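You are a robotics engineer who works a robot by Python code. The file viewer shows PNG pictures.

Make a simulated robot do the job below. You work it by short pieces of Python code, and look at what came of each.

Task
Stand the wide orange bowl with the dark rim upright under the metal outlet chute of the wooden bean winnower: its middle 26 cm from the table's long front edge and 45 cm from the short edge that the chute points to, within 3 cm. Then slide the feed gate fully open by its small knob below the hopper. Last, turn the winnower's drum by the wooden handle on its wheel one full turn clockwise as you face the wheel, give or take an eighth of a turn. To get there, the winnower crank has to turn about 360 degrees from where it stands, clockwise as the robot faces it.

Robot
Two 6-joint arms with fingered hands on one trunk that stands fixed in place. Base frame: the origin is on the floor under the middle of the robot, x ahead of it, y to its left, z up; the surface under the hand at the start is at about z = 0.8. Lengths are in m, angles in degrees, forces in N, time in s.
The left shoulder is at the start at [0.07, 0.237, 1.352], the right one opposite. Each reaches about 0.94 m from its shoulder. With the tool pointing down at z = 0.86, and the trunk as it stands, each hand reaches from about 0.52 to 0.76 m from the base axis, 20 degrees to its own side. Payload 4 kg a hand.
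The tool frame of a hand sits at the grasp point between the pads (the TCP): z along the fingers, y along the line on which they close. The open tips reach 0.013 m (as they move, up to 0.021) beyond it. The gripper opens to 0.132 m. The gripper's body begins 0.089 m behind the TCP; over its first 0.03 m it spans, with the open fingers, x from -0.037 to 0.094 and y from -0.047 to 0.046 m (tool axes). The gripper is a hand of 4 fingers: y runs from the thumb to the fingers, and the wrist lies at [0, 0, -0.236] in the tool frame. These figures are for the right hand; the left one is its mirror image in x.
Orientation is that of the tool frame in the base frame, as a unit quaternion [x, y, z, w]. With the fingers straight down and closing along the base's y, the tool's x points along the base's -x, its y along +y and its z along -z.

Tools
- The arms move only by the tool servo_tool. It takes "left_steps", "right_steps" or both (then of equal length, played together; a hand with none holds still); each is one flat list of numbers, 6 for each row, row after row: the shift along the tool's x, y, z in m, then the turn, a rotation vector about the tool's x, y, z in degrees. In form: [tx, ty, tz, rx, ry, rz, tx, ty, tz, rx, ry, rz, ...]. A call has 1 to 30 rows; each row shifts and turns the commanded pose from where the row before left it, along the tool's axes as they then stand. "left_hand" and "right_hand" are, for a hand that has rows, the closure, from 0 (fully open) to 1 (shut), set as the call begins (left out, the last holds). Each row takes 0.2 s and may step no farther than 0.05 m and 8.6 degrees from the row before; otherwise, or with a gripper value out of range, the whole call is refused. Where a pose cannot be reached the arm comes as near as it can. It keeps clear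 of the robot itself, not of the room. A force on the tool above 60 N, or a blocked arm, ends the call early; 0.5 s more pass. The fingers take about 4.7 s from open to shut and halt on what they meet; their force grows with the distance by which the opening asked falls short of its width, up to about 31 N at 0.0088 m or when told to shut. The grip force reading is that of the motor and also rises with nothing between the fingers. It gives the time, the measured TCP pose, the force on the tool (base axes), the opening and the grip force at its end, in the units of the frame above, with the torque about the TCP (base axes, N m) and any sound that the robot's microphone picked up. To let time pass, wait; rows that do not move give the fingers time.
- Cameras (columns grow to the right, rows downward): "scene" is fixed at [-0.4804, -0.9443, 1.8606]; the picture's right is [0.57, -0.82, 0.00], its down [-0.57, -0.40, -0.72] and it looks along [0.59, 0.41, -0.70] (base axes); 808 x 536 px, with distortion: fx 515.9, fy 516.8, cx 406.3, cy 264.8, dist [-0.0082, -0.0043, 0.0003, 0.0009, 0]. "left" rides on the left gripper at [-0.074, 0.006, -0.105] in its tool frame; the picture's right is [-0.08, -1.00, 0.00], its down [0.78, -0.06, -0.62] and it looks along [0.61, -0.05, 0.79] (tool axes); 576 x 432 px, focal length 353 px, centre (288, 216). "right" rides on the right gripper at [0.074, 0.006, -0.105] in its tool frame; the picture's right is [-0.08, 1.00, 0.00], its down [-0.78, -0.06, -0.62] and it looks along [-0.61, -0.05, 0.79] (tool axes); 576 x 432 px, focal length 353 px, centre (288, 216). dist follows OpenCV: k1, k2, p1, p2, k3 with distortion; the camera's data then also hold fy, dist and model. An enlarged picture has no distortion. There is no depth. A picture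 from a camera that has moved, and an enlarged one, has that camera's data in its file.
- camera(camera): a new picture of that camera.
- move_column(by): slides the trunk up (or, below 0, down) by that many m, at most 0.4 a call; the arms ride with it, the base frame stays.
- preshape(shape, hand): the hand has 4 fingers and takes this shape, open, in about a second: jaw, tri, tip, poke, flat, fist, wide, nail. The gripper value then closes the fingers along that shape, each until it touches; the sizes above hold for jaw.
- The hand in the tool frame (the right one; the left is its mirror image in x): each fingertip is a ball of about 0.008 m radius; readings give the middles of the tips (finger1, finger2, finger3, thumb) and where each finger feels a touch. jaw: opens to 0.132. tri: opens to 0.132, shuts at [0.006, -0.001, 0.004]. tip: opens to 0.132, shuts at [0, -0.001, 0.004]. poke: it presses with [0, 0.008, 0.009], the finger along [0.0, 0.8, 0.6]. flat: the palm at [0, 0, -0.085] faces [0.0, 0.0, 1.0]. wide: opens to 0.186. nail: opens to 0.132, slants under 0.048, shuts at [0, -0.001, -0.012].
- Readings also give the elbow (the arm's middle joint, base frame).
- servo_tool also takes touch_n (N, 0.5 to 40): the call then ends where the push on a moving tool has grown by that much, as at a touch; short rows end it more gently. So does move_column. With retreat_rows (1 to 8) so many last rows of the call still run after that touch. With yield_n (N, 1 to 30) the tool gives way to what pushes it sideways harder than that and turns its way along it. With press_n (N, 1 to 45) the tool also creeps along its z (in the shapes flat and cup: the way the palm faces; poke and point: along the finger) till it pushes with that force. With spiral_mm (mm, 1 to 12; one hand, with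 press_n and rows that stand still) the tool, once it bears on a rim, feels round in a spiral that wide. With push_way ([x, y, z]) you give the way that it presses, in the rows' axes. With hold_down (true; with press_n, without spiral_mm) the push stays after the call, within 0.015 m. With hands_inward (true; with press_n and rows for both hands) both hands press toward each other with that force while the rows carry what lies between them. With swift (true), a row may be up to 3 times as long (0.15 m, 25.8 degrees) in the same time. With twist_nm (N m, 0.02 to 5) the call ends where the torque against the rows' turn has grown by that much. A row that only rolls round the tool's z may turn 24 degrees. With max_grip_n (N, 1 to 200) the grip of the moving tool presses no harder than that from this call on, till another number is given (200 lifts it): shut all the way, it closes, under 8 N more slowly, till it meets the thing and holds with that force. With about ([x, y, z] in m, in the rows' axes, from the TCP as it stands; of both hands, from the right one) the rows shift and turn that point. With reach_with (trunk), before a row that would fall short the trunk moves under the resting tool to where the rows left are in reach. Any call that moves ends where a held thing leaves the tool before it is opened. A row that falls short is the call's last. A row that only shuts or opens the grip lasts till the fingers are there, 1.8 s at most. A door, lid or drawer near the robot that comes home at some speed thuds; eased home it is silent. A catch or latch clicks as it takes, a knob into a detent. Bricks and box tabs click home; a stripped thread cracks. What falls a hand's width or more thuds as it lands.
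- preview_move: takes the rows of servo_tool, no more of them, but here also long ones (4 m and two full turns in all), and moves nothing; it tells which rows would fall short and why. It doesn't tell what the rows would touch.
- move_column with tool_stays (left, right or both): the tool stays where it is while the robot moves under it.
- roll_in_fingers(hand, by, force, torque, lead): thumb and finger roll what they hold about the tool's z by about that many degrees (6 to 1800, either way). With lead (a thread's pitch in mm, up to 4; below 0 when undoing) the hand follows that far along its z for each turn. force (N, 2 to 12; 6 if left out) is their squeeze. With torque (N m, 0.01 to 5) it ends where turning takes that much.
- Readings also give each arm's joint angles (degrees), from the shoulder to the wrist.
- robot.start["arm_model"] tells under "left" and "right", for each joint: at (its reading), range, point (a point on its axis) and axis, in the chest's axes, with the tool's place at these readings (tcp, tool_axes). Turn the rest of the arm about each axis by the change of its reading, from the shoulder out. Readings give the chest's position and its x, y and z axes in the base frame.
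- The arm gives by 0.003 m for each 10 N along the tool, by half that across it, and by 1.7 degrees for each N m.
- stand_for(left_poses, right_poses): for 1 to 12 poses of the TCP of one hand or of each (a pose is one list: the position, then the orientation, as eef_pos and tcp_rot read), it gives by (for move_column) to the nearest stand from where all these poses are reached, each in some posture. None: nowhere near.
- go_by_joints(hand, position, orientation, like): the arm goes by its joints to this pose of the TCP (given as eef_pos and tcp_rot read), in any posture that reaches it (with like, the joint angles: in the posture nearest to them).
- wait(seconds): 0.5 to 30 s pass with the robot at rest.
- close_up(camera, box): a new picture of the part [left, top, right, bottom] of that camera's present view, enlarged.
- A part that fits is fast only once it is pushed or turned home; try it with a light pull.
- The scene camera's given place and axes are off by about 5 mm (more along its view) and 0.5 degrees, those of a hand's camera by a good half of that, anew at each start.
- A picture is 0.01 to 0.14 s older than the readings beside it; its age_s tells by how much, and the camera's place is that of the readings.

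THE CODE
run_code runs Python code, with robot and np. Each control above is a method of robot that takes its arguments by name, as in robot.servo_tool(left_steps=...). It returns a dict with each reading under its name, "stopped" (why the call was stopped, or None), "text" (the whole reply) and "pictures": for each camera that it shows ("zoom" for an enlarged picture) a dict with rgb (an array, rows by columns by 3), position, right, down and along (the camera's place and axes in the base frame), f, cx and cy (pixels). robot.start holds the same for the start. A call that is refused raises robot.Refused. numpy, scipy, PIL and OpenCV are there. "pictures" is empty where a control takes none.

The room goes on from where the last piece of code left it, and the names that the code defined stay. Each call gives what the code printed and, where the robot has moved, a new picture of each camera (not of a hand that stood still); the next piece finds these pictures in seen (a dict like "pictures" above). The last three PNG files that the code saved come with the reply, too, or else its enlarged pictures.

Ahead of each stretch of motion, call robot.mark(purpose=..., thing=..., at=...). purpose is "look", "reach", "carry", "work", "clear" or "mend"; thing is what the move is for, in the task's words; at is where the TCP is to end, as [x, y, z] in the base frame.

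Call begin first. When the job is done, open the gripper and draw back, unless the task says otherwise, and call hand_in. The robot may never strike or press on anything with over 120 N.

Request:
begin()

```text
The code runs in /workdir/runs/start0.
t: 0.0
left_eef_pos: [0.4353, 0.3706, 1.2363]
left_tcp_rot: [0.0, 1.0, 0.001, -0.001]
left_ft_force: [0.7, -0.1, 0.8]
left_moment: [0.01, 0.03, -0.01]
left_opening: 0.1316
left_grip_force: 0.1
left_shape: jaw
left_fingertips: [[-0.0228, 0.0738, 0.0044], [0.0005, 0.0737, 0.0049], [0.0223, 0.0734, 0.0053], [0.0001, -0.0758, 0.0043]]
left_joint angles: [-8.2, 142.2, 0.0, 119.5, -44.8, 59.4, -69.5]
left_elbow: [0.1395, 0.4553, 1.6246]
right_eef_pos: [0.4548, -0.4954, 1.2365]
right_tcp_rot: [0.0, 1.0, 0.0, -0.001]
right_ft_force: [-0.4, -0.7, -0.6]
right_moment: [0.0, 0.03, -0.01]
right_opening: 0.1322
right_grip_force: 0.0
right_shape: jaw
right_fingertips: [[0.023, 0.0738, 0.005], [-0.0002, 0.0742, 0.005], [-0.0231, 0.0735, 0.0046], [-0.0007, -0.0744, 0.0039]]
right_joint angles: [-5.8, 121.7, 0.0, 104.3, -60.4, 76.8, 102.5]
right_elbow: [0.1221, -0.5396, 1.5353]
trunk travel left (down, up): [-0.834, 0.106]
chest position: [0.0021, 0.0004, 1.351]
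chest axes: [[1.0, -0.0001, -0.0003], [0.0001, 1.0, 0.0], [0.0003, 0.0, 1.0]]
at 0 s; pictures: scene, right, left
```

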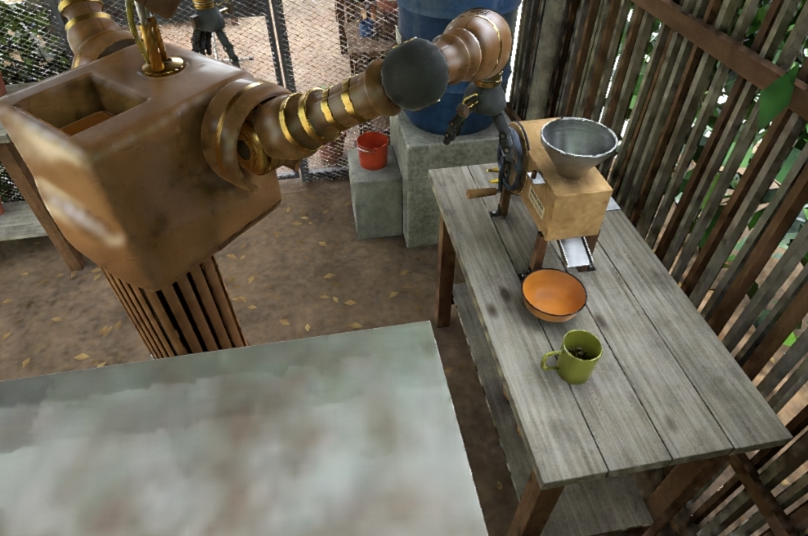

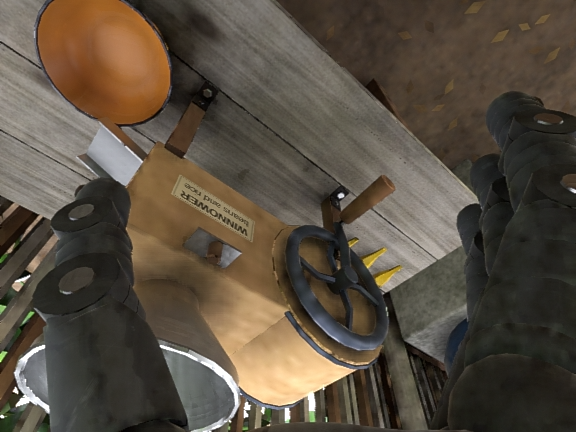

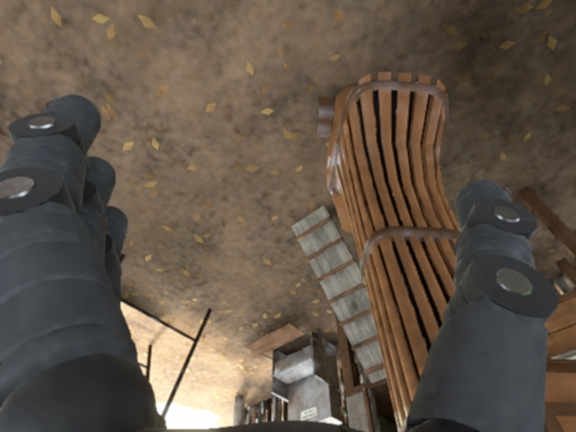

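```python
import numpy as np, cv2, json
from PIL import Image
from scipy.spatial.transform import Rotation as R
np.set_printoptions(precision=4, suppress=True)
S=robot.start
print(S.keys())
for k,p in S['pictures'].items():
    print(k,{a:(b if a!='rgb' else b.shape) for a,b in p.items()})
print(S['arm_model'])
z=robot.close_up(camera='scene',box=[440,90,660,300])
print(z['text'])
Z1=z['pictures']['zoom']; print({a:(b if a!='rgb' else b.shape) for a,b in Z1.items()})
Image.fromarray(Z1['rgb']).save('z1.png')
z=robot.close_up(camera='scene',box=[490,220,650,400]); Z2=z['pictures']['zoom']
Image.fromarray(Z2['rgb']).save('z2.png')
Image.fromarray(S['pictures']['scene']['rgb']).resize((1616,1072),Image.LANCZOS).save('s.png')
```

```text
dict_keys(['stopped', 'text', 't', 'left_eef_pos', 'left_tcp_rot', 'left_ft_force', 'left_moment', 'left_opening', 'left_grip_force', 'left_shape', 'left_fingertips', 'left_joint angles', 'left_elbow', 'right_eef_pos', 'right_tcp_rot', 'right_ft_force', 'right_moment', 'right_opening', 'right_grip_force', 'right_shape', 'right_fingertips', 'right_joint angles', 'right_elbow', 'trunk travel left (down, up)', 'chest position', 'chest axes', 'pictures', 'arm_model'])
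scene {'position': array([-0.4804, -0.9443,  1.8606]), 'right': array([ 0.5665, -0.824 ,  0.    ]), 'down': array([-0.5747, -0.3951, -0.7167]), 'along': array([ 0.5906,  0.406 , -0.6974]), 'f': 515.9, 'cx': 406.3, 'cy': 264.8, 'fy': 516.8, 'dist': array([-0.0082, -0.0043,  0.0003,  0.0009,  0.    ]), 'model': 'radial', 'age_s': 0.084, 'rgb': (536, 808, 3)}
right {'position': array([ 0.3809, -0.4897,  1.3401]), 'right': array([0.0779, 0.997 , 0.0013]), 'down': array([ 0.7848, -0.0622,  0.6165]), 'along': array([ 0.6147, -0.047 , -0.7873]), 'f': 353.1, 'cx': 288.0, 'cy': 216.0, 'age_s': 0.051, 'rgb': (432, 576, 3)}
left {'position': array([0.5101, 0.375 , 1.3416]), 'right': array([ 0.0765, -0.9971, -0.0009]), 'down': array([-0.7847, -0.0608,  0.6168]), 'along': array([-0.6151, -0.0464, -0.7871]), 'f': 353.1, 'cx': 288.0, 'cy': 216.0, 'age_s': 0.017, 'rgb': (432, 576, 3)}
{'left': {'at': [-8.17, 142.21, 0.0, 119.5, -44.8, 59.4, -69.48], 'range': [[-66.0, 170.0], [-23.0, 147.0], [0.0, 0.0], [2.0, 144.0], [-164.0, 164.0], [-115.0, 115.0], [-172.0, 172.0]], 'point': [[0.0696, 0.1638, 0.0003], [0.0696, 0.2368, 0.0003], [0.0817, 0.3026, 0.0844], [0.1408, 0.4564, 0.2762], [0.2472, 0.4401, 0.2397], [0.4345, 0.37, 0.1215], [0.4345, 0.37, 0.0665]], 'axis': [[0.0, -1.0, 0.0], [0.9899, 0.0, -0.1419], [0.0, 0.0, 0.0], [-0.087, 0.7903, -0.6065], [-0.8064, 0.3017, 0.5087], [0.3505, 0.9365, 0.0002], [-0.0004, -0.0001, 1.0]], 'slides': [False, False, False, False, False, False, False], 'tcp': [0.4346, 0.37, -0.1148], 'tool_axes': [[-1.0, -0.0001, -0.0004], [-0.0001, 1.0, 0.0001], [0.0004, 0.0001, -1.0]]}, 'right': {'at': [-5.83, 121.69, 0.0, 104.33, -60.35, 76.81, 102.48], 'range': [[-66.0, 170.0], [-23.0, 147.0], [0.0, 0.0], [2.0, 144.0], [-164.0, 164.0], [-115.0, 115.0], [-172.0, 172.0]],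 'point': [[0.0696, -0.1637, 0.0003], [0.0696, -0.2367, 0.0003], [0.0754, -0.3282, 0.0565], [0.1198, -0.5416, 0.1844], [0.2331, -0.5444, 0.1746], [0.4539, -0.4955, 0.1217], [0.4539, -0.4954, 0.0667]], 'axis': [[0.0, -1.0, 0.0], [-0.9948, 0.0, 0.1014], [0.0, 0.0, 0.0], [0.0863, 0.5254, 0.8465], [0.9507, 0.2106, -0.2276], [-0.2162, 0.9764, 0.0004], [0.0004, 0.0005, -1.0]], 'slides': [False, False, False, False, False, False, False], 'tcp': [0.454, -0.4953, -0.1146], 'tool_axes': [[-1.0, -0.0001, -0.0004], [-0.0001, 1.0, 0.0005], [0.0004, 0.0005, -1.0]]}}
2.56 times; it has an f, cx and cy of its own
{'position': array([-0.4804, -0.9443,  1.8606]), 'right': array([ 0.5665, -0.824 ,  0.    ]), 'down': array([-0.5747, -0.3951, -0.7167]), 'along': array([ 0.5906,  0.406 , -0.6974]), 'f': 1322.1, 'cx': 35.0, 'cy': 448.5, 'age_s': 0.084, 'rgb': (539, 808, 3)}
at 0 s; pictures: z1.png, z2.png, s.png
```

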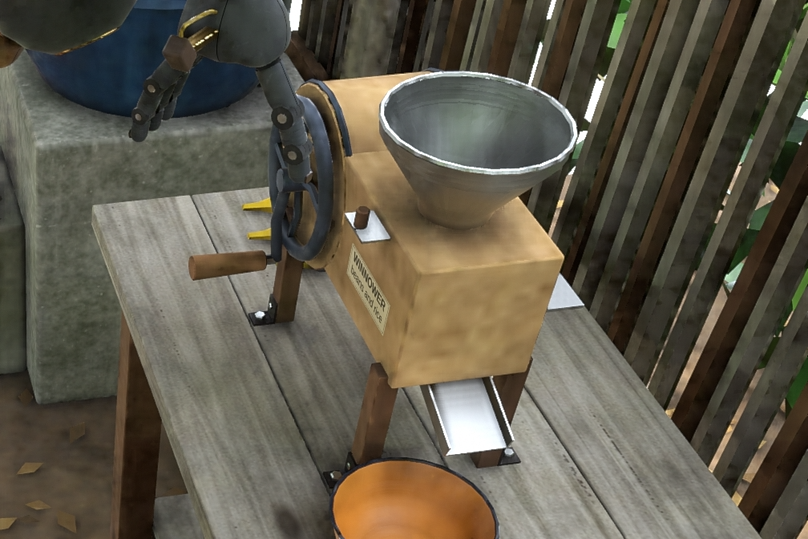

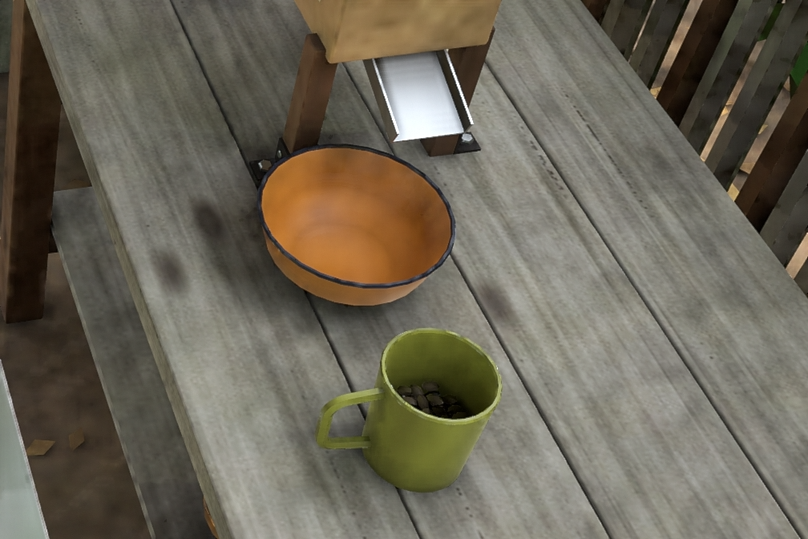

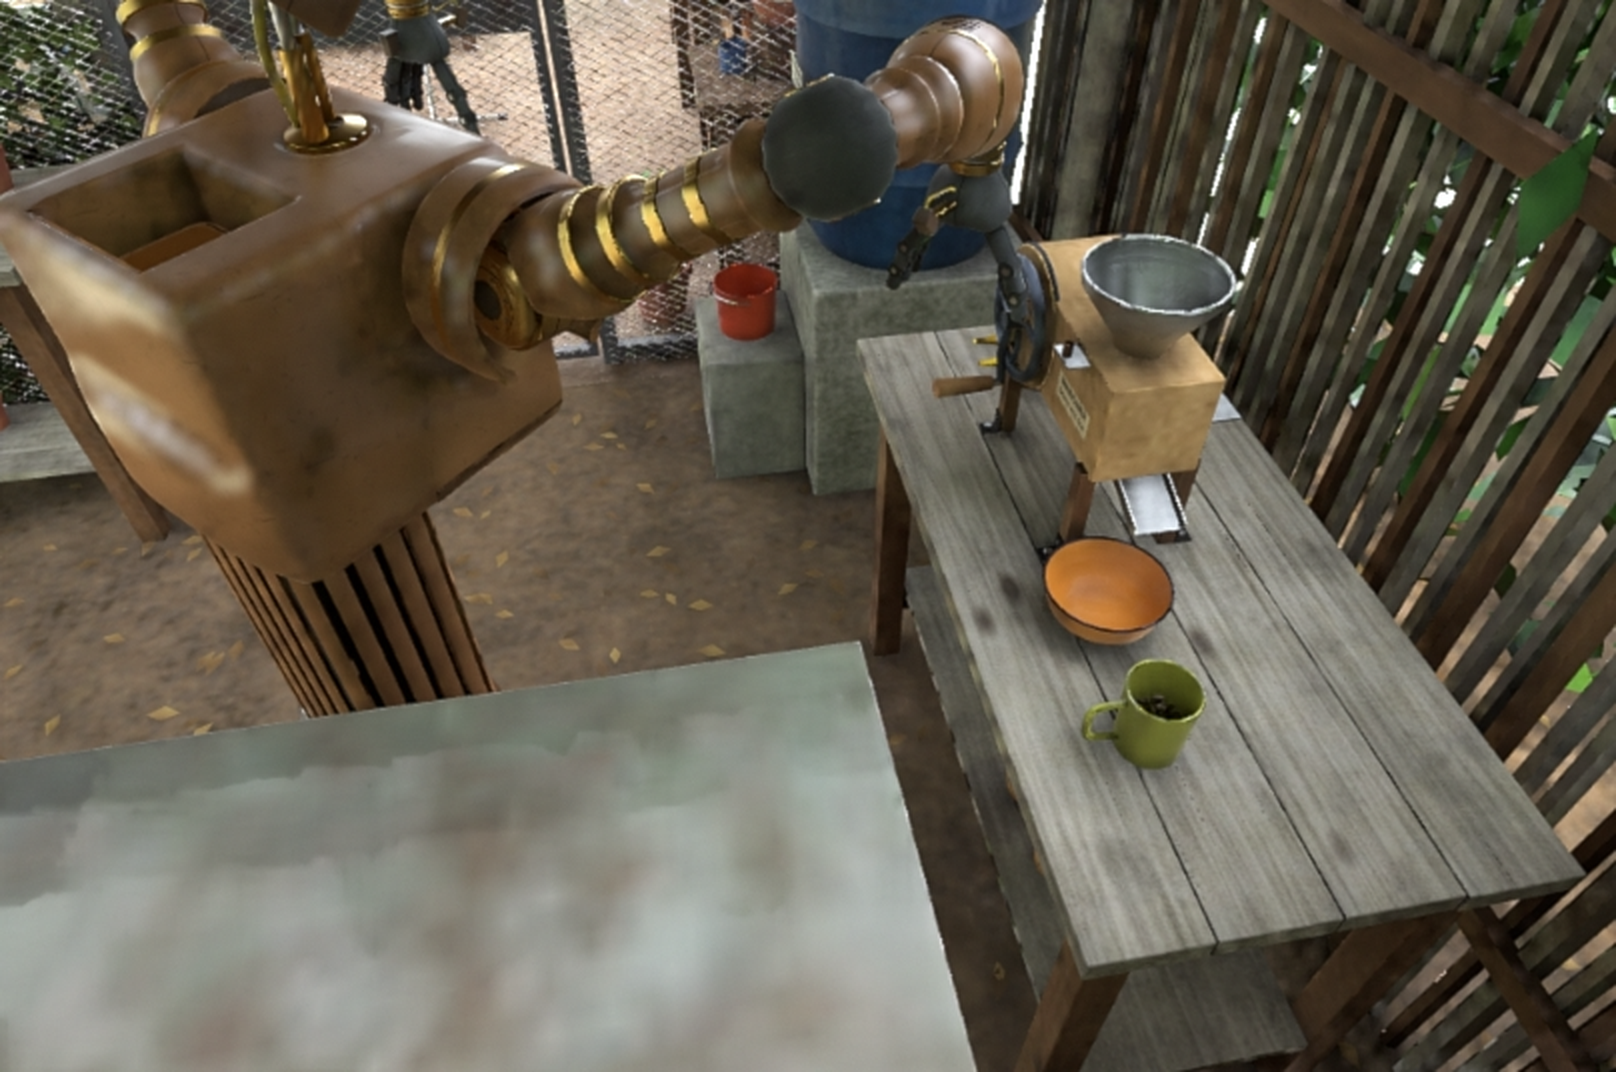

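```python
def zoom(cam,box,name=None):
    z=robot.close_up(camera=cam,box=box)['pictures']['zoom']
    if name: Image.fromarray(z['rgb']).save(name)
    print(name,z['rgb'].shape,z['f'],z['cx'],z['cy'])
    return z
def ray(p,u,v):
    if 'dist' in p:
        K=np.array([[p['f'],0,p['cx']],[0,p.get('fy',p['f']),p['cy']],[0,0,1]])
        x,y=cv2.undistortPoints(np.array([[[u,v]]],float),K,np.array(p['dist']))[0,0]
    else:
        x=(u-p['cx'])/p['f']; y=(v-p['cy'])/p['f']
    d=x*np.array(p['right'])+y*np.array(p['down'])+np.array(p['along'])
    return np.array(p['position']),d/np.linalg.norm(d)
def onz(p,u,v,z):
    o,d=ray(p,u,v); return o+d*(z-o[2])/d[2]
def tri(*obs):
    A=np.zeros((3,3));b=np.zeros(3);rs=[]
    for p,u,v in obs:
        o,d=ray(p,u,v);M=np.eye(3)-np.outer(d,d);A+=M;b+=M@o;rs.append((o,M))
    X=np.linalg.solve(A,b)
    return X,[round(float(np.linalg.norm(M@(X-o))),4) for o,M in rs]
def proj(p,X):
    d=np.array(X)-p['position'];x=d@p['right']/(d@p['along']);y=d@p['down']/(d@p['along'])
    if 'dist' in p:
        k1,k2,p1,p2,k3=p['dist'];r2=x*x+y*y;s=1+k1*r2+k2*r2*r2
        x,y=x*s+2*p1*x*y+p2*(r2+2*x*x),y*s+p1*(r2+2*y*y)+2*p2*x*y
    return np.array([p['cx']+p['f']*x,p['cy']+p.get('fy',p['f'])*y])
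R1=zoom('right',[10,0,250,190],'r1.png')
R2=zoom('right',[250,160,450,380],'r2.png')
R3=zoom('right',[150,170,290,290],'r3.png')
```

```text
r1.png (432, 576, 3) 802.8 647.2 491.1
r2.png (432, 576, 3) 693.3 166.3 110.0
r3.png (432, 576, 3) 1271.1 532.8 165.6
at 0 s; pictures: r1.png, r2.png, r3.png
```

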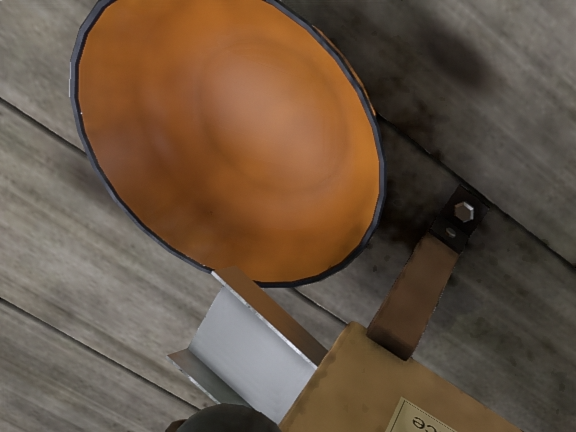

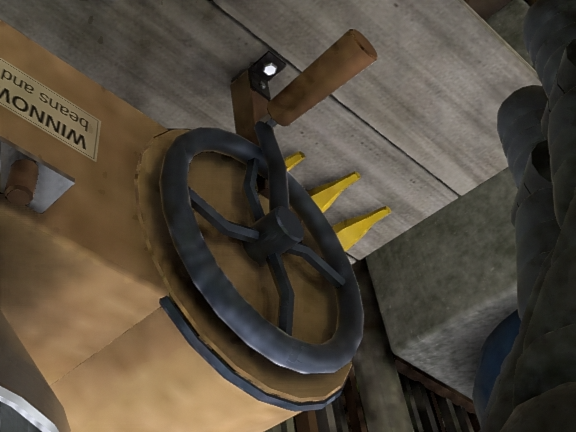

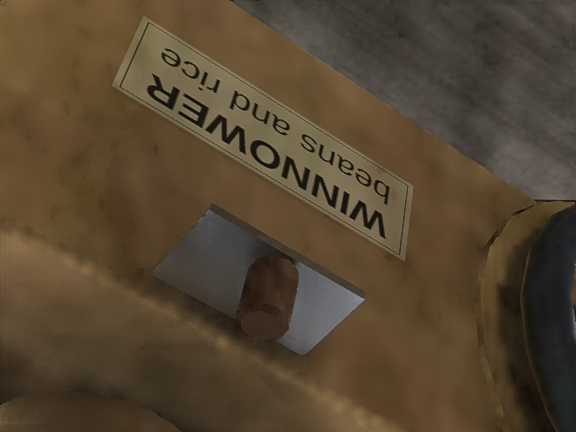

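```python
Z3=zoom('scene',[455,140,590,230],'z3.png')
Z4=zoom('scene',[490,225,640,325],'z4.png')
Z5=zoom('scene',[500,340,808,536],'z5.png')
```

```text
z3.png (539, 808, 3) 3085.1 -291.5 745.9
z4.png (539, 808, 3) 2775.7 -450.4 214.6
z5.png (539, 808, 3) 1339.2 -243.3 -175.6
at 0 s; pictures: z3.png, z4.png, z5.png
```

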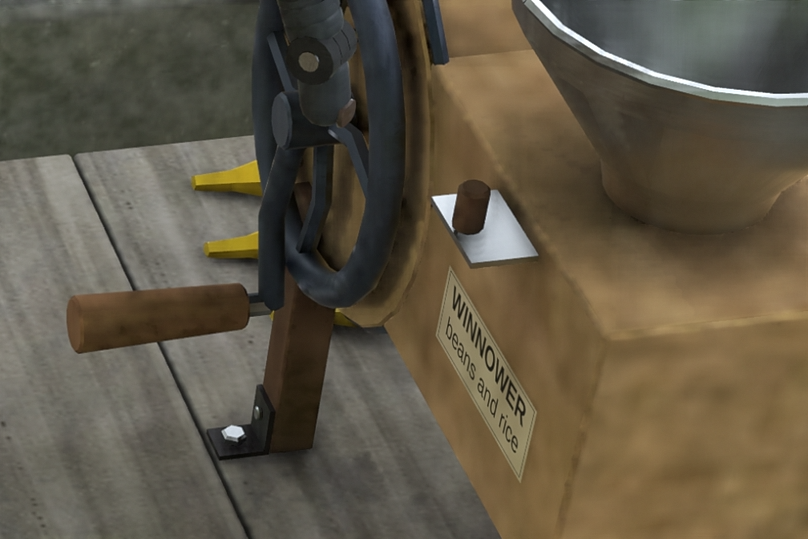

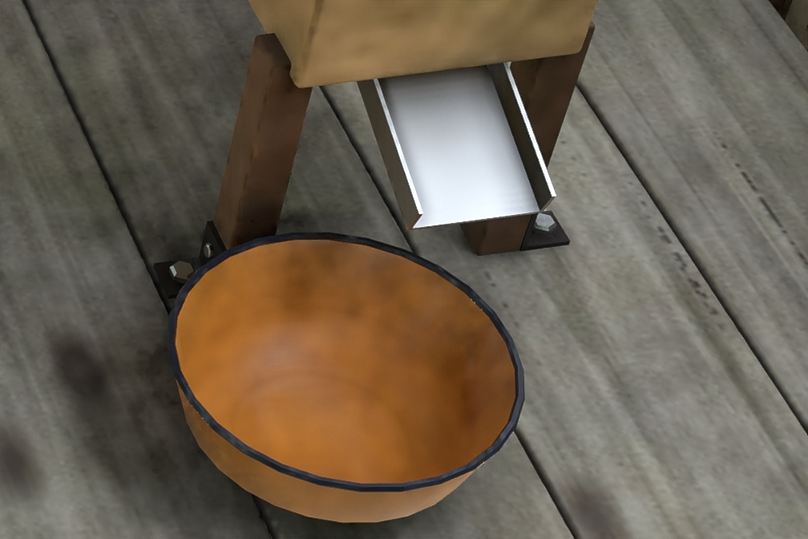

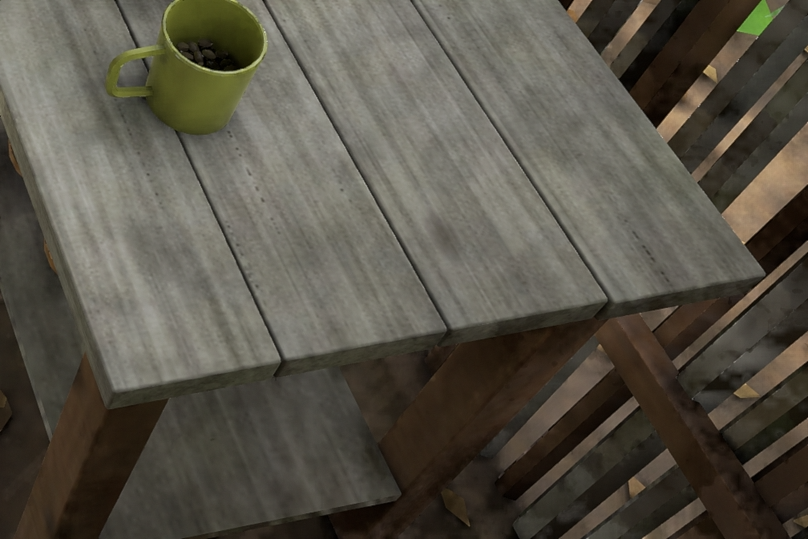

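```python
SC=S['pictures']['scene'];RC=S['pictures']['right']
pts={
'bolt_far':((Z3,233,432),(R2,270,70)),
'bolt_near':((Z4,181,269),(R1,463,211)),
'handle_end':((Z3,75,324),(R2,364,45)),
'handle_base':((Z3,246,306),(R2,279,113)),
'hub':((Z3,282,120),(R2,288,224)),
'knobtop':((Z3,473,187),(R3,263,324)),
'plateA':((Z3,432,197),(R3,365,297)),
'plateB':((Z3,470,264),(R3,210,209)),
'plateC':((Z3,538,255),(R3,153,273)),
'plateD':((Z3,497,190),(R3,303,356)),
'lab1':((Z3,450,267),(R3,404,261)),
'lab2':((Z3,537,410),(R3,112,85)),
'lab3':((Z3,521,482),(R3,144,16)),
'lab4':((Z3,436,337),(R3,413,185)),
'chuteFront':((Z4,421,215),(R1,213,272)),
'chuteBack':((Z4,555,196),(R1,168,355)),
'y1':((Z3,193,183),(R2,390,211)),
'y2':((Z3,206,249),(R2,358,176)),
}
P={}
for k,o in pts.items():
    P[k],e=tri(*o);print(k,P[k],e)
for z in (0.79,0.8,0.81):
    c1=onz(Z5,112,392,z);c2=onz(Z5,765,274,z);c3=onz(Z1,93,206,z)
    print(z,c1,c2,c3,np.linalg.norm(c2-c1),np.linalg.norm(c3-c1),np.degrees(np.arctan2(*(c3-c1)[1::-1])),np.degrees(np.arctan2(*(c2-c1)[1::-1])))
    print('  edge by hand',onz(RC,277,0,z),onz(RC,470,190,z))
```

```text
bolt_far [ 0.7554 -0.4286  0.8189] [0.0082, 0.0082]
bolt_near [ 0.556  -0.6293  0.8125] [0.0073, 0.0073]
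handle_end [ 0.6565 -0.3779  0.9322] [0.0066, 0.0066]
handle_base [ 0.7273 -0.4352  0.9203] [0.0102, 0.0102]
hub [ 0.739  -0.4387  1.0245] [0.0076, 0.0076]
knobtop [ 0.6179 -0.5812  1.1067] [0.0065, 0.0065]
plateA [ 0.6309 -0.5589  1.0857] [0.0072, 0.0072]
plateB [ 0.5938 -0.5941  1.0867] [0.0065, 0.0065]
plateC [ 0.6166 -0.6155  1.0859] [0.0068, 0.0068]
plateD [ 0.6537 -0.5804  1.0848] [0.0067, 0.0067]
lab1 [ 0.6731 -0.559   1.0243] [0.0071, 0.0071]
lab2 [ 0.592  -0.6362  1.0278] [0.0073, 0.0073]
lab3 [ 0.5917 -0.6363  0.9883] [0.0074, 0.0074]
lab4 [ 0.6707 -0.559   0.9863] [0.0075, 0.0075]
chuteFront [ 0.5426 -0.7435  0.9241] [0.007, 0.007]
chuteBack [ 0.5916 -0.7922  0.9229] [0.0079, 0.0079]
y1 [ 0.9601 -0.2946  0.8129] [0.0094, 0.0094]
y2 [ 0.8998 -0.3353  0.8168] [0.0089, 0.0089]
0.79 [ 0.0514 -0.923   0.79  ] [ 0.4603 -1.3404  0.79  ] [ 0.8833 -0.1076  0.79  ] 0.5843002983743016 1.1648654086861796 44.42879019003115 -45.592011699109214
  edge by hand [ 0.4433 -0.5086  0.79  ] [ 0.7757 -0.178   0.79  ]
0.8 [ 0.0464 -0.9232  0.8   ] [ 0.4515 -1.3367  0.8   ] [ 0.8705 -0.1154  0.8   ] 0.5788426083091579 1.1539849172917638 44.428790190031144 -45.592011699109214
  edge by hand [ 0.4422 -0.5083  0.8   ] [ 0.7685 -0.1837  0.8   ]
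0.81 [ 0.0415 -0.9234  0.81  ] [ 0.4427 -1.333   0.81  ] [ 0.8578 -0.1232  0.81  ] 0.573384918244014 1.1431044258973477 44.42879019003114 -45.592011699109214
  edge by hand [ 0.4411 -0.5079  0.81  ] [ 0.7613 -0.1893  0.81  ]
at 0 s; pictures: none, as the robot has not moved
```

```python
def pose(r,h='right'):
    return np.array(r[h+'_eef_pos']),R.from_quat(r[h+'_tcp_rot']).as_matrix()
def tips(r,h='right'):
    p,M=pose(r,h);return np.array(r[h+'_fingertips'])@M.T+p
def draw(p,Xs,name,rad=None,col=(255,0,0)):
    im=p['rgb'].copy()
    for X in Xs:
        u=proj(p,X); rr=2 if rad is None else rad*p['f']/((np.array(X)-p['position'])@p['along'])
        if np.all(np.abs(u)<5000): cv2.circle(im,(int(round(u[0]*16)),int(round(u[1]*16))),int(rr*16),col,1,cv2.LINE_AA,4)
    Image.fromarray(im).save(name)
Z6=zoom('scene',[415,85,550,175]);draw(Z6,tips(S),'a.png',0.008)
Z7=zoom('scene',[150,0,285,90]);draw(Z7,tips(S,'left'),'b.png',0.008)
draw(RC,tips(S),'c.png',0.008)
```

```text
None (539, 808, 3) 3082.3 -51.6 1074.3
None (539, 808, 3) 3046.4 1525.5 1571.4
at 0 s; pictures: a.png, b.png, c.png
```

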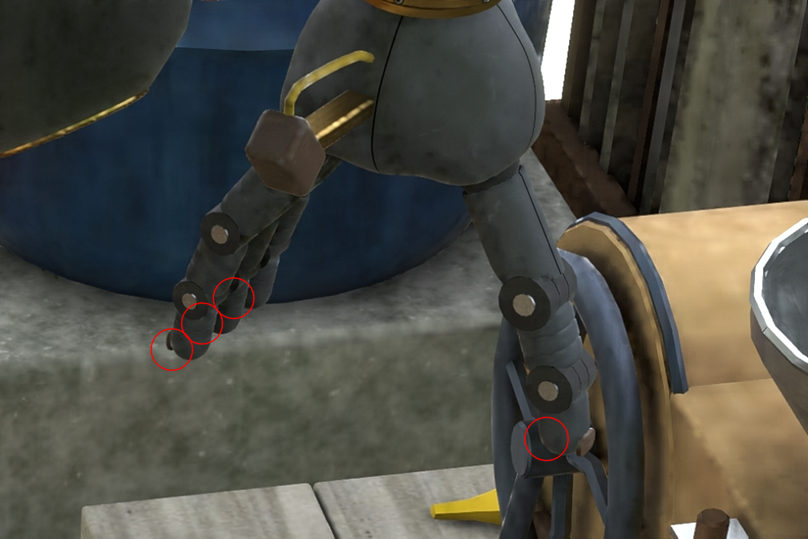

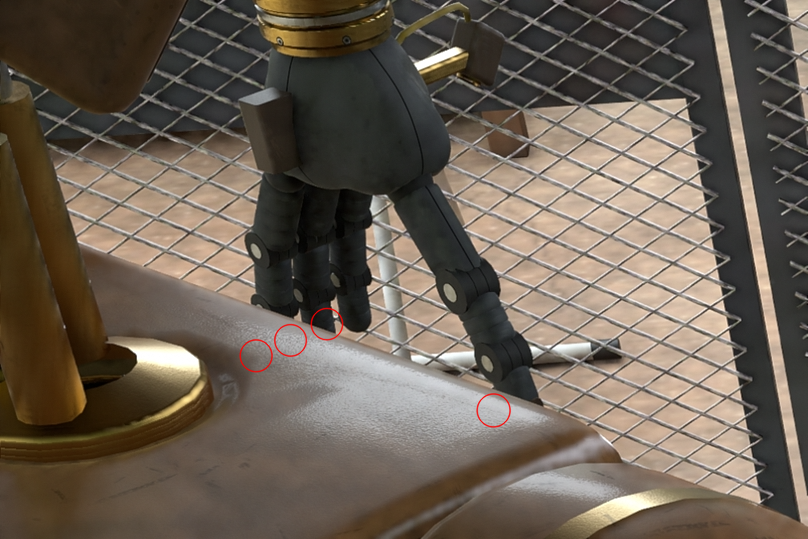

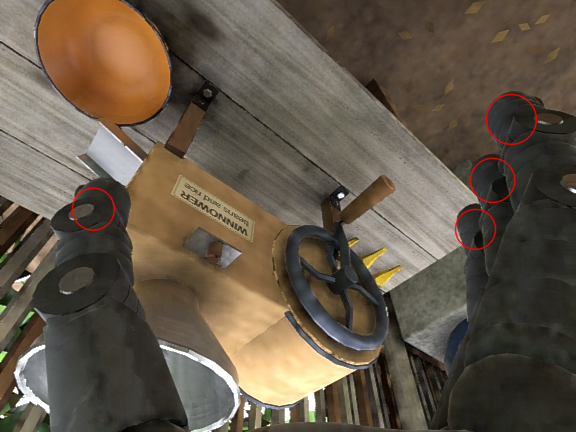

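```python
from scipy.optimize import least_squares
def is_scene(p): return np.linalg.norm(np.array(p['position'])-SC['position'])<1e-3
CAL=np.zeros(12)
def cor(p,c=None):
    c=CAL if c is None else c
    c=c[:6] if is_scene(p) else c[6:]
    M=np.array([p['right'],p['down'],p['along']]).T
    q=dict(p);q['position']=np.array(p['position'])+M@c[:3]
    M2=M@R.from_rotvec(c[3:]).as_matrix()
    q['right'],q['down'],q['along']=M2.T
    return q
T0=tips(S);TL=tips(S,'left')
known=[(Z6,190,341,T0[0],3),(Z6,566,434,T0[3],4),(Z7,354,316,TL[0],3),(RC,511,116,T0[0],3),(RC,492,177,T0[1],3),(RC,477,224,T0[2],3)]
tracks=dict(pts); tracks.pop('handle_base')
def resid(c):
    r=list(c/np.array([.004,.004,.008,.007,.007,.007,.002,.002,.004,.004,.004,.004]))
    for p,u,v,X,s in known: r+=list((proj(cor(p,c),X)-[u,v])/s)
    Q={}
    for k,o in tracks.items():
        oo=[(cor(p,c),u,v) for p,u,v in o];X,_=tri(*oo);Q[k]=X
        for p,u,v in oo: r+=list((proj(p,X)-[u,v])/2)
    r.append((Q['bolt_far'][2]-Q['bolt_near'][2])/0.001)
    # table corners on the same plane, edge agrees
    return np.array(r)
sol=least_squares(resid,CAL,x_scale=0.005);CAL=sol.x;print(CAL,sol.cost)
def T(*o): return tri(*[(cor(p),u,v) for p,u,v in o])
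def Z(p,u,v,z): return onz(cor(p),u,v,z)
for k,o in pts.items():
    P[k],e=T(*o);print(k,P[k],e)
for z in (0.79,0.8,0.81):
    c1=Z(Z5,112,392,z);c2=Z(Z5,765,274,z);c3=Z(Z1,93,206,z)
    print(z,c1,c2,c3,np.linalg.norm(c2-c1),np.linalg.norm(c3-c1),np.degrees(np.arctan2(*(c3-c1)[1::-1])),np.degrees(np.arctan2(*(c2-c1)[1::-1])))
    U=(c3-c1)/np.linalg.norm(c3-c1);V=np.array([U[1],-U[0],0])
    print('  edge by hand',(Z(RC,277,0,z)-c1)@V,(Z(RC,470,190,z)-c1)@V,'far end',(Z(R2,360,259,z)-c1)@U,(Z(R2,505,168,z)-c1)@U)
```

```text
[ 0.0008 -0.0001 -0.0029 -0.0033 -0.0074 -0.001  -0.0018  0.0018 -0.0036
 -0.0036 -0.0016 -0.0031] 5.896461762751807
bolt_far [ 0.759  -0.4239  0.8106] [0.0002, 0.0002]
bolt_near [ 0.5537 -0.628   0.8107] [0.0005, 0.0005]
handle_end [ 0.6665 -0.3691  0.9165] [0.0003, 0.0003]
handle_base [ 0.7299 -0.4309  0.9141] [0.0023, 0.0023]
hub [ 0.73   -0.4378  1.029 ] [0.0, 0.0]
knobtop [ 0.6089 -0.5792  1.1123] [0.0, 0.0]
plateA [ 0.6223 -0.5572  1.0908] [0.0004, 0.0004]
plateB [ 0.5868 -0.5921  1.0909] [0.0002, 0.0002]
plateC [ 0.6085 -0.6132  1.0909] [0.0002, 0.0002]
plateD [ 0.6435 -0.5785  1.091 ] [0.0, 0.0]
lab1 [ 0.665  -0.5572  1.029 ] [0.0001, 0.0001]
lab2 [ 0.5864 -0.6342  1.0311] [0.0003, 0.0003]
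lab3 [ 0.5869 -0.6345  0.9908] [0.0002, 0.0002]
lab4 [ 0.6645 -0.5572  0.9894] [0.0001, 0.0001]
chuteFront [ 0.5385 -0.7418  0.9264] [0.0003, 0.0003]
chuteBack [ 0.5867 -0.7898  0.9264] [0.0005, 0.0005]
y1 [ 0.9749 -0.2836  0.797 ] [0.0002, 0.0002]
y2 [ 0.9097 -0.327   0.8041] [0.0001, 0.0001]
0.79 [ 0.0441 -0.9197  0.79  ] [ 0.4527 -1.3334  0.79  ] [ 0.8669 -0.1021  0.79  ] 0.5814104438125024 1.159927497212153 44.81921956350448 -45.35350478714102
  edge by hand -0.006555330950575468 -0.0075205455128943615 far end 1.1561411654371463 1.156207369365243
0.8 [ 0.0392 -0.92    0.8   ] [ 0.4439 -1.3298  0.8   ] [ 0.8543 -0.11    0.8   ] 0.5759902979420697 1.1491141788396966 44.81921956350448 -45.35350478714102
  edge by hand -0.004367090776158209 -0.005314883381319883 far end 1.1486711293999412 1.1487361383585006
0.81 [ 0.0343 -0.9202  0.81  ] [ 0.4352 -1.3262  0.81  ] [ 0.8417 -0.1179  0.81  ] 0.5705701520716371 1.1383008604672407 44.819219563504475 -45.35350478714101
  edge by hand -0.0021788506017410498 -0.003109221249745486 far end 1.1412010933627361 1.1412649073517582
at 0 s; pictures: none, as the robot has not moved
```

```python
a=np.radians(44.8);U=np.array([np.cos(a),np.sin(a),0]);V=np.array([U[1],-U[0],0]);W=np.array([0,0,1.])
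O=Z(Z5,112,392,0.8)-0.003*U-0.003*V;O[2]=0
def tb(X): X=np.array(X)-O;return np.array([X@U,X@V,X@W])
def bs(u,v,z): return O+u*U+v*V+z*W
for k in P: print(k,tb(P[k]))
def fitcircle(obs,x0):
    def f(x):
        return [np.linalg.norm(Z(p,u,v,x[2])[:2]-x[:2])-x[3] for p,u,v in obs]
    s=least_squares(f,x0);print(tb(s.x[:3]),s.x,np.abs(s.fun).max());return s.x
bowl_obs=[(Z4,u,v) for u,v in [(172,325),(192,277),(247,245),(310,235),(380,246),(450,278),(500,328),(521,385),(503,440),(440,478),(370,487),(280,467),(205,415),(178,372)]]+[(R1,u,v) for u,v in [(74,75),(88,25),(84,140),(125,208),(180,255),(290,284),(350,255),(381,195),(378,135),(345,68),(300,20)]]
B=fitcircle(bowl_obs,[0.46,-0.7,0.86,0.08])
hop=[(Z1,u,v) for u,v in [(382,110),(410,80),(470,73),(540,92),(576,135),(545,165),(490,172),(420,155)]]+[(RC,u,v) for u,v in [(18,370),(35,349),(170,347),(215,367),(238,398),(222,422),(30,397)]]
H=fitcircle(hop,[0.66,-0.64,1.2,0.1])
mug=[(Z2,u,v) for u,v in [(381,365),(400,336),(432,329),(480,346),(502,385),(485,414),(450,422),(400,402)]]
for z in (0.88,0.9,0.92):
    Q=np.array([tb(Z(p,u,v,z)) for p,u,v in mug]);print(z,(Q.max(0)+Q.min(0))/2,(Q.max(0)-Q.min(0))/2)
print('mug base front',tb(Z(Z2,420,491,0.8)),'handle',tb(Z(Z2,320,410,0.88)))
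print('chute lip', [tb(Z(Z4,413,228,z)) for z in (0.9,0.91)])
print('box top corners',[tb(Z(Z1,u,v,1.11)) for u,v in [(420,272),(563,257),(352,153)]])
print('target',bs(.45,.26,.8))
```

```text
bolt_far [0.8633 0.1582 0.8106]
bolt_near [0.5738 0.1584 0.8107]
handle_end [0.8363 0.0542 0.9165]
handle_base [0.8377 0.1426 0.9141]
hub [0.833  0.1476 1.029 ]
knobtop [0.6473 0.1626 1.1123]
plateA [0.6723 0.1565 1.0908]
plateB [0.6226 0.1563 1.0909]
plateC [0.6232 0.1865 1.0909]
plateD [0.6725 0.1865 1.091 ]
lab1 [0.7026 0.1865 1.029 ]
lab2 [0.5926 0.1858 1.0311]
lab3 [0.5928 0.1864 0.9908]
lab4 [0.7023 0.1862 0.9894]
chuteFront [0.4828 0.2284 0.9264]
chuteBack [0.4832 0.2964 0.9264]
y1 [1.1153 0.2108 0.797 ]
y2 [1.0386 0.1956 0.8041]
[0.4523 0.1896 0.8664] [ 0.4895 -0.7358  0.8664  0.0831] 0.0014450085715298489
[0.6484 0.2623 1.2007] [ 0.6798 -0.6492  1.2007  0.0903] 0.0015126449434752082
0.88 [0.2659 0.1837 0.88  ] [0.0435 0.0425 0.    ]
0.9 [0.2526 0.1729 0.9   ] [0.0426 0.0417 0.    ]
0.92 [0.2394 0.1621 0.92  ] [0.0417 0.0408 0.    ]
mug base front [0.214  0.1634 0.8   ] handle [0.2503 0.0786 0.88  ]
chute lip [array([0.4992, 0.2368, 0.9   ]), array([0.49  , 0.2307, 0.91  ])]
box top corners [array([0.5418, 0.1811, 1.11  ]), array([0.54  , 0.3237, 1.11  ]), array([0.7509, 0.189 , 1.11  ])]
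target [ 0.5374 -0.7874  0.8   ]
at 0 s; pictures: none, as the robot has not moved
```

```python
# bowl profile from silhouette
sil=[(178,385),(186,425),(215,470),(260,498),(310,518),(350,522),(400,517),(440,502),(480,467)]
for z in np.arange(0.80,0.867,0.006):
    print(round(z,3),np.round(min(np.linalg.norm(Z(Z4,u,v,z)[:2]-B[:2]) for u,v in sil),4))
AM=S['arm_model']['right']
def fk(q,chest=None):
    chest=np.array(S['chest position']) if chest is None else np.array(chest)
    Rm=np.eye(3);t=np.zeros(3);js=[]
    for i in range(7):
        p=np.array(AM['point'][i]);ax=np.array(AM['axis'][i]);js.append(Rm@p+t+chest)
        if np.linalg.norm(ax)<.5: continue
        Ri=R.from_rotvec(ax/np.linalg.norm(ax)*np.radians(q[i]-AM['at'][i])).as_matrix()
        t=t+Rm@(p-Ri@p);Rm=Rm@Ri
    return Rm@np.array(AM['tcp'])+t+chest,Rm@np.array(AM['tool_axes']).T,js
idx=[0,1,3,4,5,6];rng=np.array(AM['range'])[idx]
def ik(p,M,q0,chest=None):
    def f(x):
        q=np.zeros(7);q[idx]=x;a,b,_=fk(q,chest)
        return np.r_[a-p,0.2*R.from_matrix(b@M.T).as_rotvec()]
    s=least_squares(f,np.clip(np.array(q0)[idx],rng[:,0]+.01,rng[:,1]-.01),bounds=(rng[:,0],rng[:,1]))
    q=np.zeros(7);q[idx]=s.x;return q,np.linalg.norm(s.fun)
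def ori(pitch,roll=0,yaw=0):
    # z along +V pitched down; roll 0: x=-U
    z=V*np.cos(np.radians(pitch))-W*np.sin(np.radians(pitch));x=-U;y=np.cross(z,x)
    return R.from_rotvec(W*np.radians(yaw)).as_matrix()@np.array([x,y,z]).T@R.from_rotvec([0,0,np.radians(roll)]).as_matrix()
def chain(poses,q,chest=None,n=8):
    p0,M0,_=fk(q,chest)
    for name,p,M in poses:
        rv=R.from_matrix(M0.T@M).as_rotvec();worst=0
        for s in np.linspace(0,1,n+1)[1:]:
            q,e=ik(p0+(p-p0)*s,M0@R.from_rotvec(rv*s).as_matrix(),q,chest);worst=max(worst,e)
        js=fk(q,chest)[2]
        print(name,q.round(0),round(worst,4),'elbow',tb(js[3]).round(2),'wrist',tb(js[5]).round(2));p0,M0=p,M
    return q
q0=np.array(S['right_joint angles'])
print(tb(S['right_eef_pos']), 'shoulder',tb([0.07,-0.237,1.352]))
qb=chain([('bowl',bs(.452,.112,.85),ori(70)),('set',bs(.45,.182,.85),ori(70))],q0)
for roll in (90,-90):
  for pit in (20,35):
    print(roll,pit,ori(pit,roll)[:,0])
    chain([('up',bs(.45,.1,.95),ori(70)),('gate',bs(.647,.16,1.103),ori(pit,roll)),('pull',bs(.647,.1,1.103),ori(pit,roll))]+[('cr%d'%t,bs(.833+.114*np.sin(np.radians(t)),.09,1.029-.114*np.cos(np.radians(t))),ori(pit,roll)) for t in (0,90,180,270)],qb)
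for z in (1,1.2,1.4,1.6): print(Z(SC,431,321,z),tb(Z(SC,431,321,z)))
```

```text
0.8 0.0489
0.806 0.0542
0.812 0.0593
0.818 0.0643
0.824 0.0693
0.83 0.0737
0.836 0.0753
0.842 0.0766
0.848 0.0784
0.854 0.0805
0.86 0.083
0.866 0.0858
[ 0.5971 -0.0054  1.2365] shoulder [ 0.5061 -0.4599  1.352 ]
bowl [ -15.   63.    0.   83. -129.   57.   45.] 0.0087 elbow [ 0.28 -0.24  1.19] wrist [0.45 0.03 1.07]
set [   6.   54.    0.   63. -134.   62.   26.] 0.0 elbow [ 0.34 -0.22  1.15] wrist [0.45 0.1  1.07]
90 20 [-0.241   0.2427 -0.9397]
up [ -29.   90.    0.   92. -110.   52.   58.] 0.0207 elbow [ 0.27 -0.19  1.34] wrist [0.47 0.04 1.17]
gate [   0.   64.    0.  112. -164.   67.  156.] 0.0535 elbow [ 0.3  -0.21  1.19] wrist [ 0.6  -0.04  1.24]
pull [ -10.   75.    0.  123. -164.   72.  172.] 0.0546 elbow [ 0.27 -0.2   1.25] wrist [ 0.6  -0.1   1.24]
cr0 [   9.   24.    0.   87. -164.   38.  117.] 0.1297 elbow [ 0.46 -0.3   1.03] wrist [ 0.69 -0.04  1.04]
cr90 [  22.   17.    0.   89. -164.   48.  109.] 0.148 elbow [ 0.55 -0.27  1.05] wrist [ 0.77 -0.03  1.14]
cr180 [  20.   35.    0.  113. -164.   77.  129.] 0.145 elbow [ 0.46 -0.22  1.09] wrist [ 0.7  -0.07  1.28]
cr270 [   1.   49.    0.  114. -164.   67.  146.] 0.1081 elbow [ 0.34 -0.24  1.12] wrist [ 0.63 -0.07  1.19]
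90 35 [-0.4042  0.407  -0.8192]
up [ -29.   90.    0.   92. -110.   52.   58.] 0.0207 elbow [ 0.27 -0.19  1.34] wrist [0.47 0.04 1.17]
gate [  10.   54.    0.  109. -164.   79.  146.] 0.0245 elbow [ 0.35 -0.21  1.15] wrist [ 0.62 -0.03  1.25]
pull [   2.   58.    0.  120. -164.   84.  155.] 0.0185 elbow [ 0.32 -0.22  1.16] wrist [ 0.63 -0.09  1.25]
cr0 [  14.   24.    0.   89. -164.   59.  124.] 0.1041 elbow [ 0.48 -0.28  1.04] wrist [ 0.71 -0.03  1.09]
cr90 [  29.   16.    0.   87. -164.   69.  119.] 0.128 elbow [ 0.58 -0.25  1.07] wrist [ 0.79 -0.01  1.19]
cr180 [  28.   30.    0.  109. -164.   90.  129.] 0.1239 elbow [ 0.5  -0.21  1.09] wrist [ 0.72 -0.06  1.31]
cr270 [   6.   43.    0.  112. -164.   78.  143.] 0.083 elbow [ 0.38 -0.24  1.09] wrist [ 0.65 -0.07  1.2 ]
-90 20 [ 0.241  -0.2427  0.9397]
up [ -29.   90.    0.   92. -110.   52.   58.] 0.0207 elbow [ 0.27 -0.19  1.34] wrist [0.47 0.04 1.17]
gate [ -53.  137.    0.  110. -163.   67.   62.] 0.0102 elbow [ 0.5  -0.13  1.49] wrist [ 0.65 -0.06  1.18]
pull [ -51.  138.    0.  121. -162.   76.   65.] 0.0 elbow [ 0.5  -0.13  1.49] wrist [ 0.65 -0.12  1.18]
cr0 [ -62.  147.    0.  104. -164.   38.   75.] 0.1617 elbow [ 0.57 -0.12  1.46] wrist [ 0.67 -0.06  1.14]
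cr90 [ -47.  147.    0.  107. -164.   29.   69.] 0.207 elbow [ 0.54 -0.15  1.53] wrist [ 0.7  -0.05  1.25]
cr180 [ -42.  147.    0.  117. -164.   51.   67.] 0.192 elbow [ 0.53 -0.16  1.56] wrist [ 0.7  -0.1   1.26]
cr270 [ -60.  147.    0.  115. -164.   67.   76.] 0.0886 elbow [ 0.57 -0.13  1.47] wrist [ 0.67 -0.11  1.14]
-90 35 [ 0.4042 -0.407   0.8192]
up [ -29.   90.    0.   92. -110.   52.   58.] 0.0207 elbow [ 0.27 -0.19  1.34] wrist [0.47 0.04 1.17]
gate [ -44.  134.    0.  108. -147.   50.   45.] 0.0113 elbow [ 0.46 -0.14  1.51] wrist [ 0.65 -0.03  1.24]
pull [ -41.  132.    0.  119. -149.   59.   48.] 0.0 elbow [ 0.45 -0.14  1.51] wrist [ 0.65 -0.09  1.24]
cr0 [ -62.  147.    0.  101. -164.   28.   76.] 0.1365 elbow [ 0.57 -0.12  1.46] wrist [ 0.68 -0.04  1.15]
cr90 [ -48.  147.    0.  104. -164.   19.   73.] 0.1884 elbow [ 0.54 -0.15  1.53] wrist [ 0.7  -0.03  1.25]
cr180 [ -39.  147.    0.  114. -156.   38.   64.] 0.1735 elbow [ 0.52 -0.17  1.56] wrist [ 0.7  -0.08  1.29]
cr270 [ -56.  147.    0.  113. -157.   52.   70.] 0.0789 elbow [ 0.56 -0.13  1.49] wrist [ 0.68 -0.09  1.17]
[ 0.1276 -0.5819  1.    ] [ 0.3039 -0.1746  1.    ]
[-0.0136 -0.6663  1.2   ] [ 0.1442 -0.2142  1.2   ]
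[-0.1549 -0.7508  1.4   ] [-0.0155 -0.2538  1.4   ]
[-0.2961 -0.8352  1.6   ] [-0.1752 -0.2934  1.6   ]
at 0 s; pictures: none, as the robot has not moved
```

```python
PT=np.array(AM['point']);AX=np.array(AM['axis']);AT=np.array(AM['at']);CH0=np.array(S['chest position'])
KK=[]
for a_ in AX:
    n=np.linalg.norm(a_);a_=a_/n if n>.5 else a_
    KK.append(np.array([[0,-a_[2],a_[1]],[a_[2],0,-a_[0]],[-a_[1],a_[0],0]]))
def fk(q,chest=None):
    chest=CH0 if chest is None else np.array(chest)
    Rm=np.eye(3);t=np.zeros(3);js=[]
    for i in range(7):
        p=PT[i];js.append(Rm@p+t+chest)
        if i==2: continue
        th=np.radians(q[i]-AT[i]);K=KK[i];Ri=np.eye(3)+np.sin(th)*K+(1-np.cos(th))*K@K
        t=t+Rm@(p-Ri@p);Rm=Rm@Ri
    return Rm@np.array(AM['tcp'])+t+chest,Rm@np.array(AM['tool_axes']).T,js
def allik(p,M,dz=0):
    out=[]
    for a_ in ([-30,125,0,100],[10,40,0,90]):
        for w in ([-130,60,0],[130,60,0],[0,-60,100],[0,-60,-100],[-130,60,130]):
            q,e=ik(p,M,a_+w,CH0+[0,0,dz])
            if e<1e-3 and not any(np.abs(q-o).max()<2 for o in out): out.append(q)
    return [list(o.round().astype(int)) for o in out]
def show(n,p,M,dz=0): print(n,dz,[[int(x) for x in o] for o in allik(p,M,dz)])
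for dz in (0,-0.1):
    for pit in (70,80,90):
        show('bowl %d'%pit,bs(.452,.112,.85),ori(pit),dz)
        show(' above',bs(.452,.10,.93),ori(pit),dz)
for dz in (0.1,0,-0.1):
    for pit in (25,40):
        for yaw in (0,15):
            show('gate p%d y%d'%(pit,yaw),bs(.647,.16,1.103),ori(pit,-90,yaw),dz)
for t in (0,90,180,270):
    show('crank %d'%t,bs(.833+.114*np.sin(np.radians(t)),.09,1.029-.114*np.cos(np.radians(t))),ori(0,0))
```

```text
bowl 70 0 [[-15, 63, 0, 83, -129, 57, 45], [-15, 63, 0, 83, 51, -57, -135]]
 above 0 []
bowl 80 0 [[-4, 59, 0, 74, -124, 70, 33], [-4, 59, 0, 74, 56, -70, -147]]
 above 0 [[-41, 99, 0, 86, -87, 43, 47], [-41, 99, 0, 86, 93, -43, -133], [-20, 81, 0, 86, -105, 62, 44], [-20, 81, 0, 86, 75, -62, -136]]
bowl 90 0 [[9, 54, 0, 62, 54, -82, -157], [9, 55, 0, 62, -126, 82, 23]]
 above 0 [[-55, 113, 0, 76, -51, 42, 25], [-55, 113, 0, 76, 129, -42, -155], [0, 67, 0, 76, -112, 84, 32], [0, 67, 0, 76, 68, -84, -148]]
bowl 70 -0.1 []
 above -0.1 []
bowl 80 -0.1 [[-37, 99, 0, 85, -86, 47, 44], [-37, 99, 0, 85, 94, -47, -136], [-17, 81, 0, 85, -104, 65, 42], [-17, 81, 0, 85, 76, -65, -138]]
 above -0.1 []
bowl 90 -0.1 [[-53, 113, 0, 74, -51, 46, 24], [-53, 113, 0, 74, 129, -46, -156], [4, 67, 0, 74, -113, 88, 30], [4, 67, 0, 74, 67, -88, -150]]
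 above -0.1 [[-13, 90, 0, 82, -88, 77, 37], [-13, 90, 0, 82, 92, -77, -143]]
gate p25 y0 0.1 [[3, 36, 0, 101, 163, 62, -29], [3, 36, 0, 101, -17, -62, 151]]
gate p25 y15 0.1 [[-5, 47, 0, 102, -4, -47, 149], [-65, 133, 0, 102, -6, -57, -109]]
gate p40 y0 0.1 [[-60, 140, 0, 100, -151, 42, 59], [9, 40, 0, 100, 2, -74, 142], [-60, 140, 0, 100, 29, -42, -121]]
gate p40 y15 0.1 [[2, 50, 0, 101, 18, -60, 135], [-57, 130, 0, 101, 9, -36, -126], [2, 50, 0, 101, -162, 60, -45]]
gate p25 y0 0 [[-49, 136, 0, 110, -159, 61, 57], [7, 44, 0, 110, -7, -74, 147], [-49, 136, 0, 110, 21, -61, -123]]
gate p25 y15 0 [[-5, 63, 0, 111, 8, -57, 155], [-41, 117, 0, 111, 2, -51, -138]]
gate p40 y0 0 [[-42, 133, 0, 106, -139, 45, 37], [15, 47, 0, 106, 11, -85, 140], [-42, 133, 0, 106, 41, -45, -143]]
gate p40 y15 0 [[-35, 119, 0, 108, -149, 38, 19], [6, 61, 0, 108, 28, -69, 138], [-35, 118, 0, 108, 31, -38, -161], [6, 62, 0, 108, -152, 69, -42]]
gate p25 y0 -0.1 [[-31, 129, 0, 115, -150, 60, 38], [16, 51, 0, 115, 3, -85, 143], [-31, 129, 0, 115, 30, -60, -142]]
gate p25 y15 -0.1 [[-13, 98, 0, 116, -159, 54, 2], [-2, 82, 0, 116, 22, -60, 163], [-2, 82, 0, 116, -158, 60, -17]]
gate p40 y0 -0.1 [[-26, 130, 0, 109, -125, 48, 17], [27, 50, 0, 109, 16, -97, 135], [-26, 130, 0, 109, 55, -48, -163], [27, 50, 0, 109, -164, 97, -45]]
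gate p40 y15 -0.1 [[-16, 113, 0, 110, -129, 45, -7], [17, 67, 0, 110, 37, -79, 136], [17, 67, 0, 110, -143, 79, -44]]
crank 0 0 [[15, -1, 0, 64, 78, 47, 106], [15, -1, 0, 64, -102, -47, -74]]
crank 90 0 [[28, -9, 0, 63, -97, -49, -92], [28, -9, 0, 64, 83, 49, 88]]
crank 180 0 [[17, -1, 0, 100, 113, 51, 54], [17, -1, 0, 100, -67, -51, -126]]
crank 270 0 [[0, 13, 0, 100, 112, 48, 77], [0, 13, 0, 100, -68, -48, -103]]
at 0 s; pictures: none, as the robot has not moved
```

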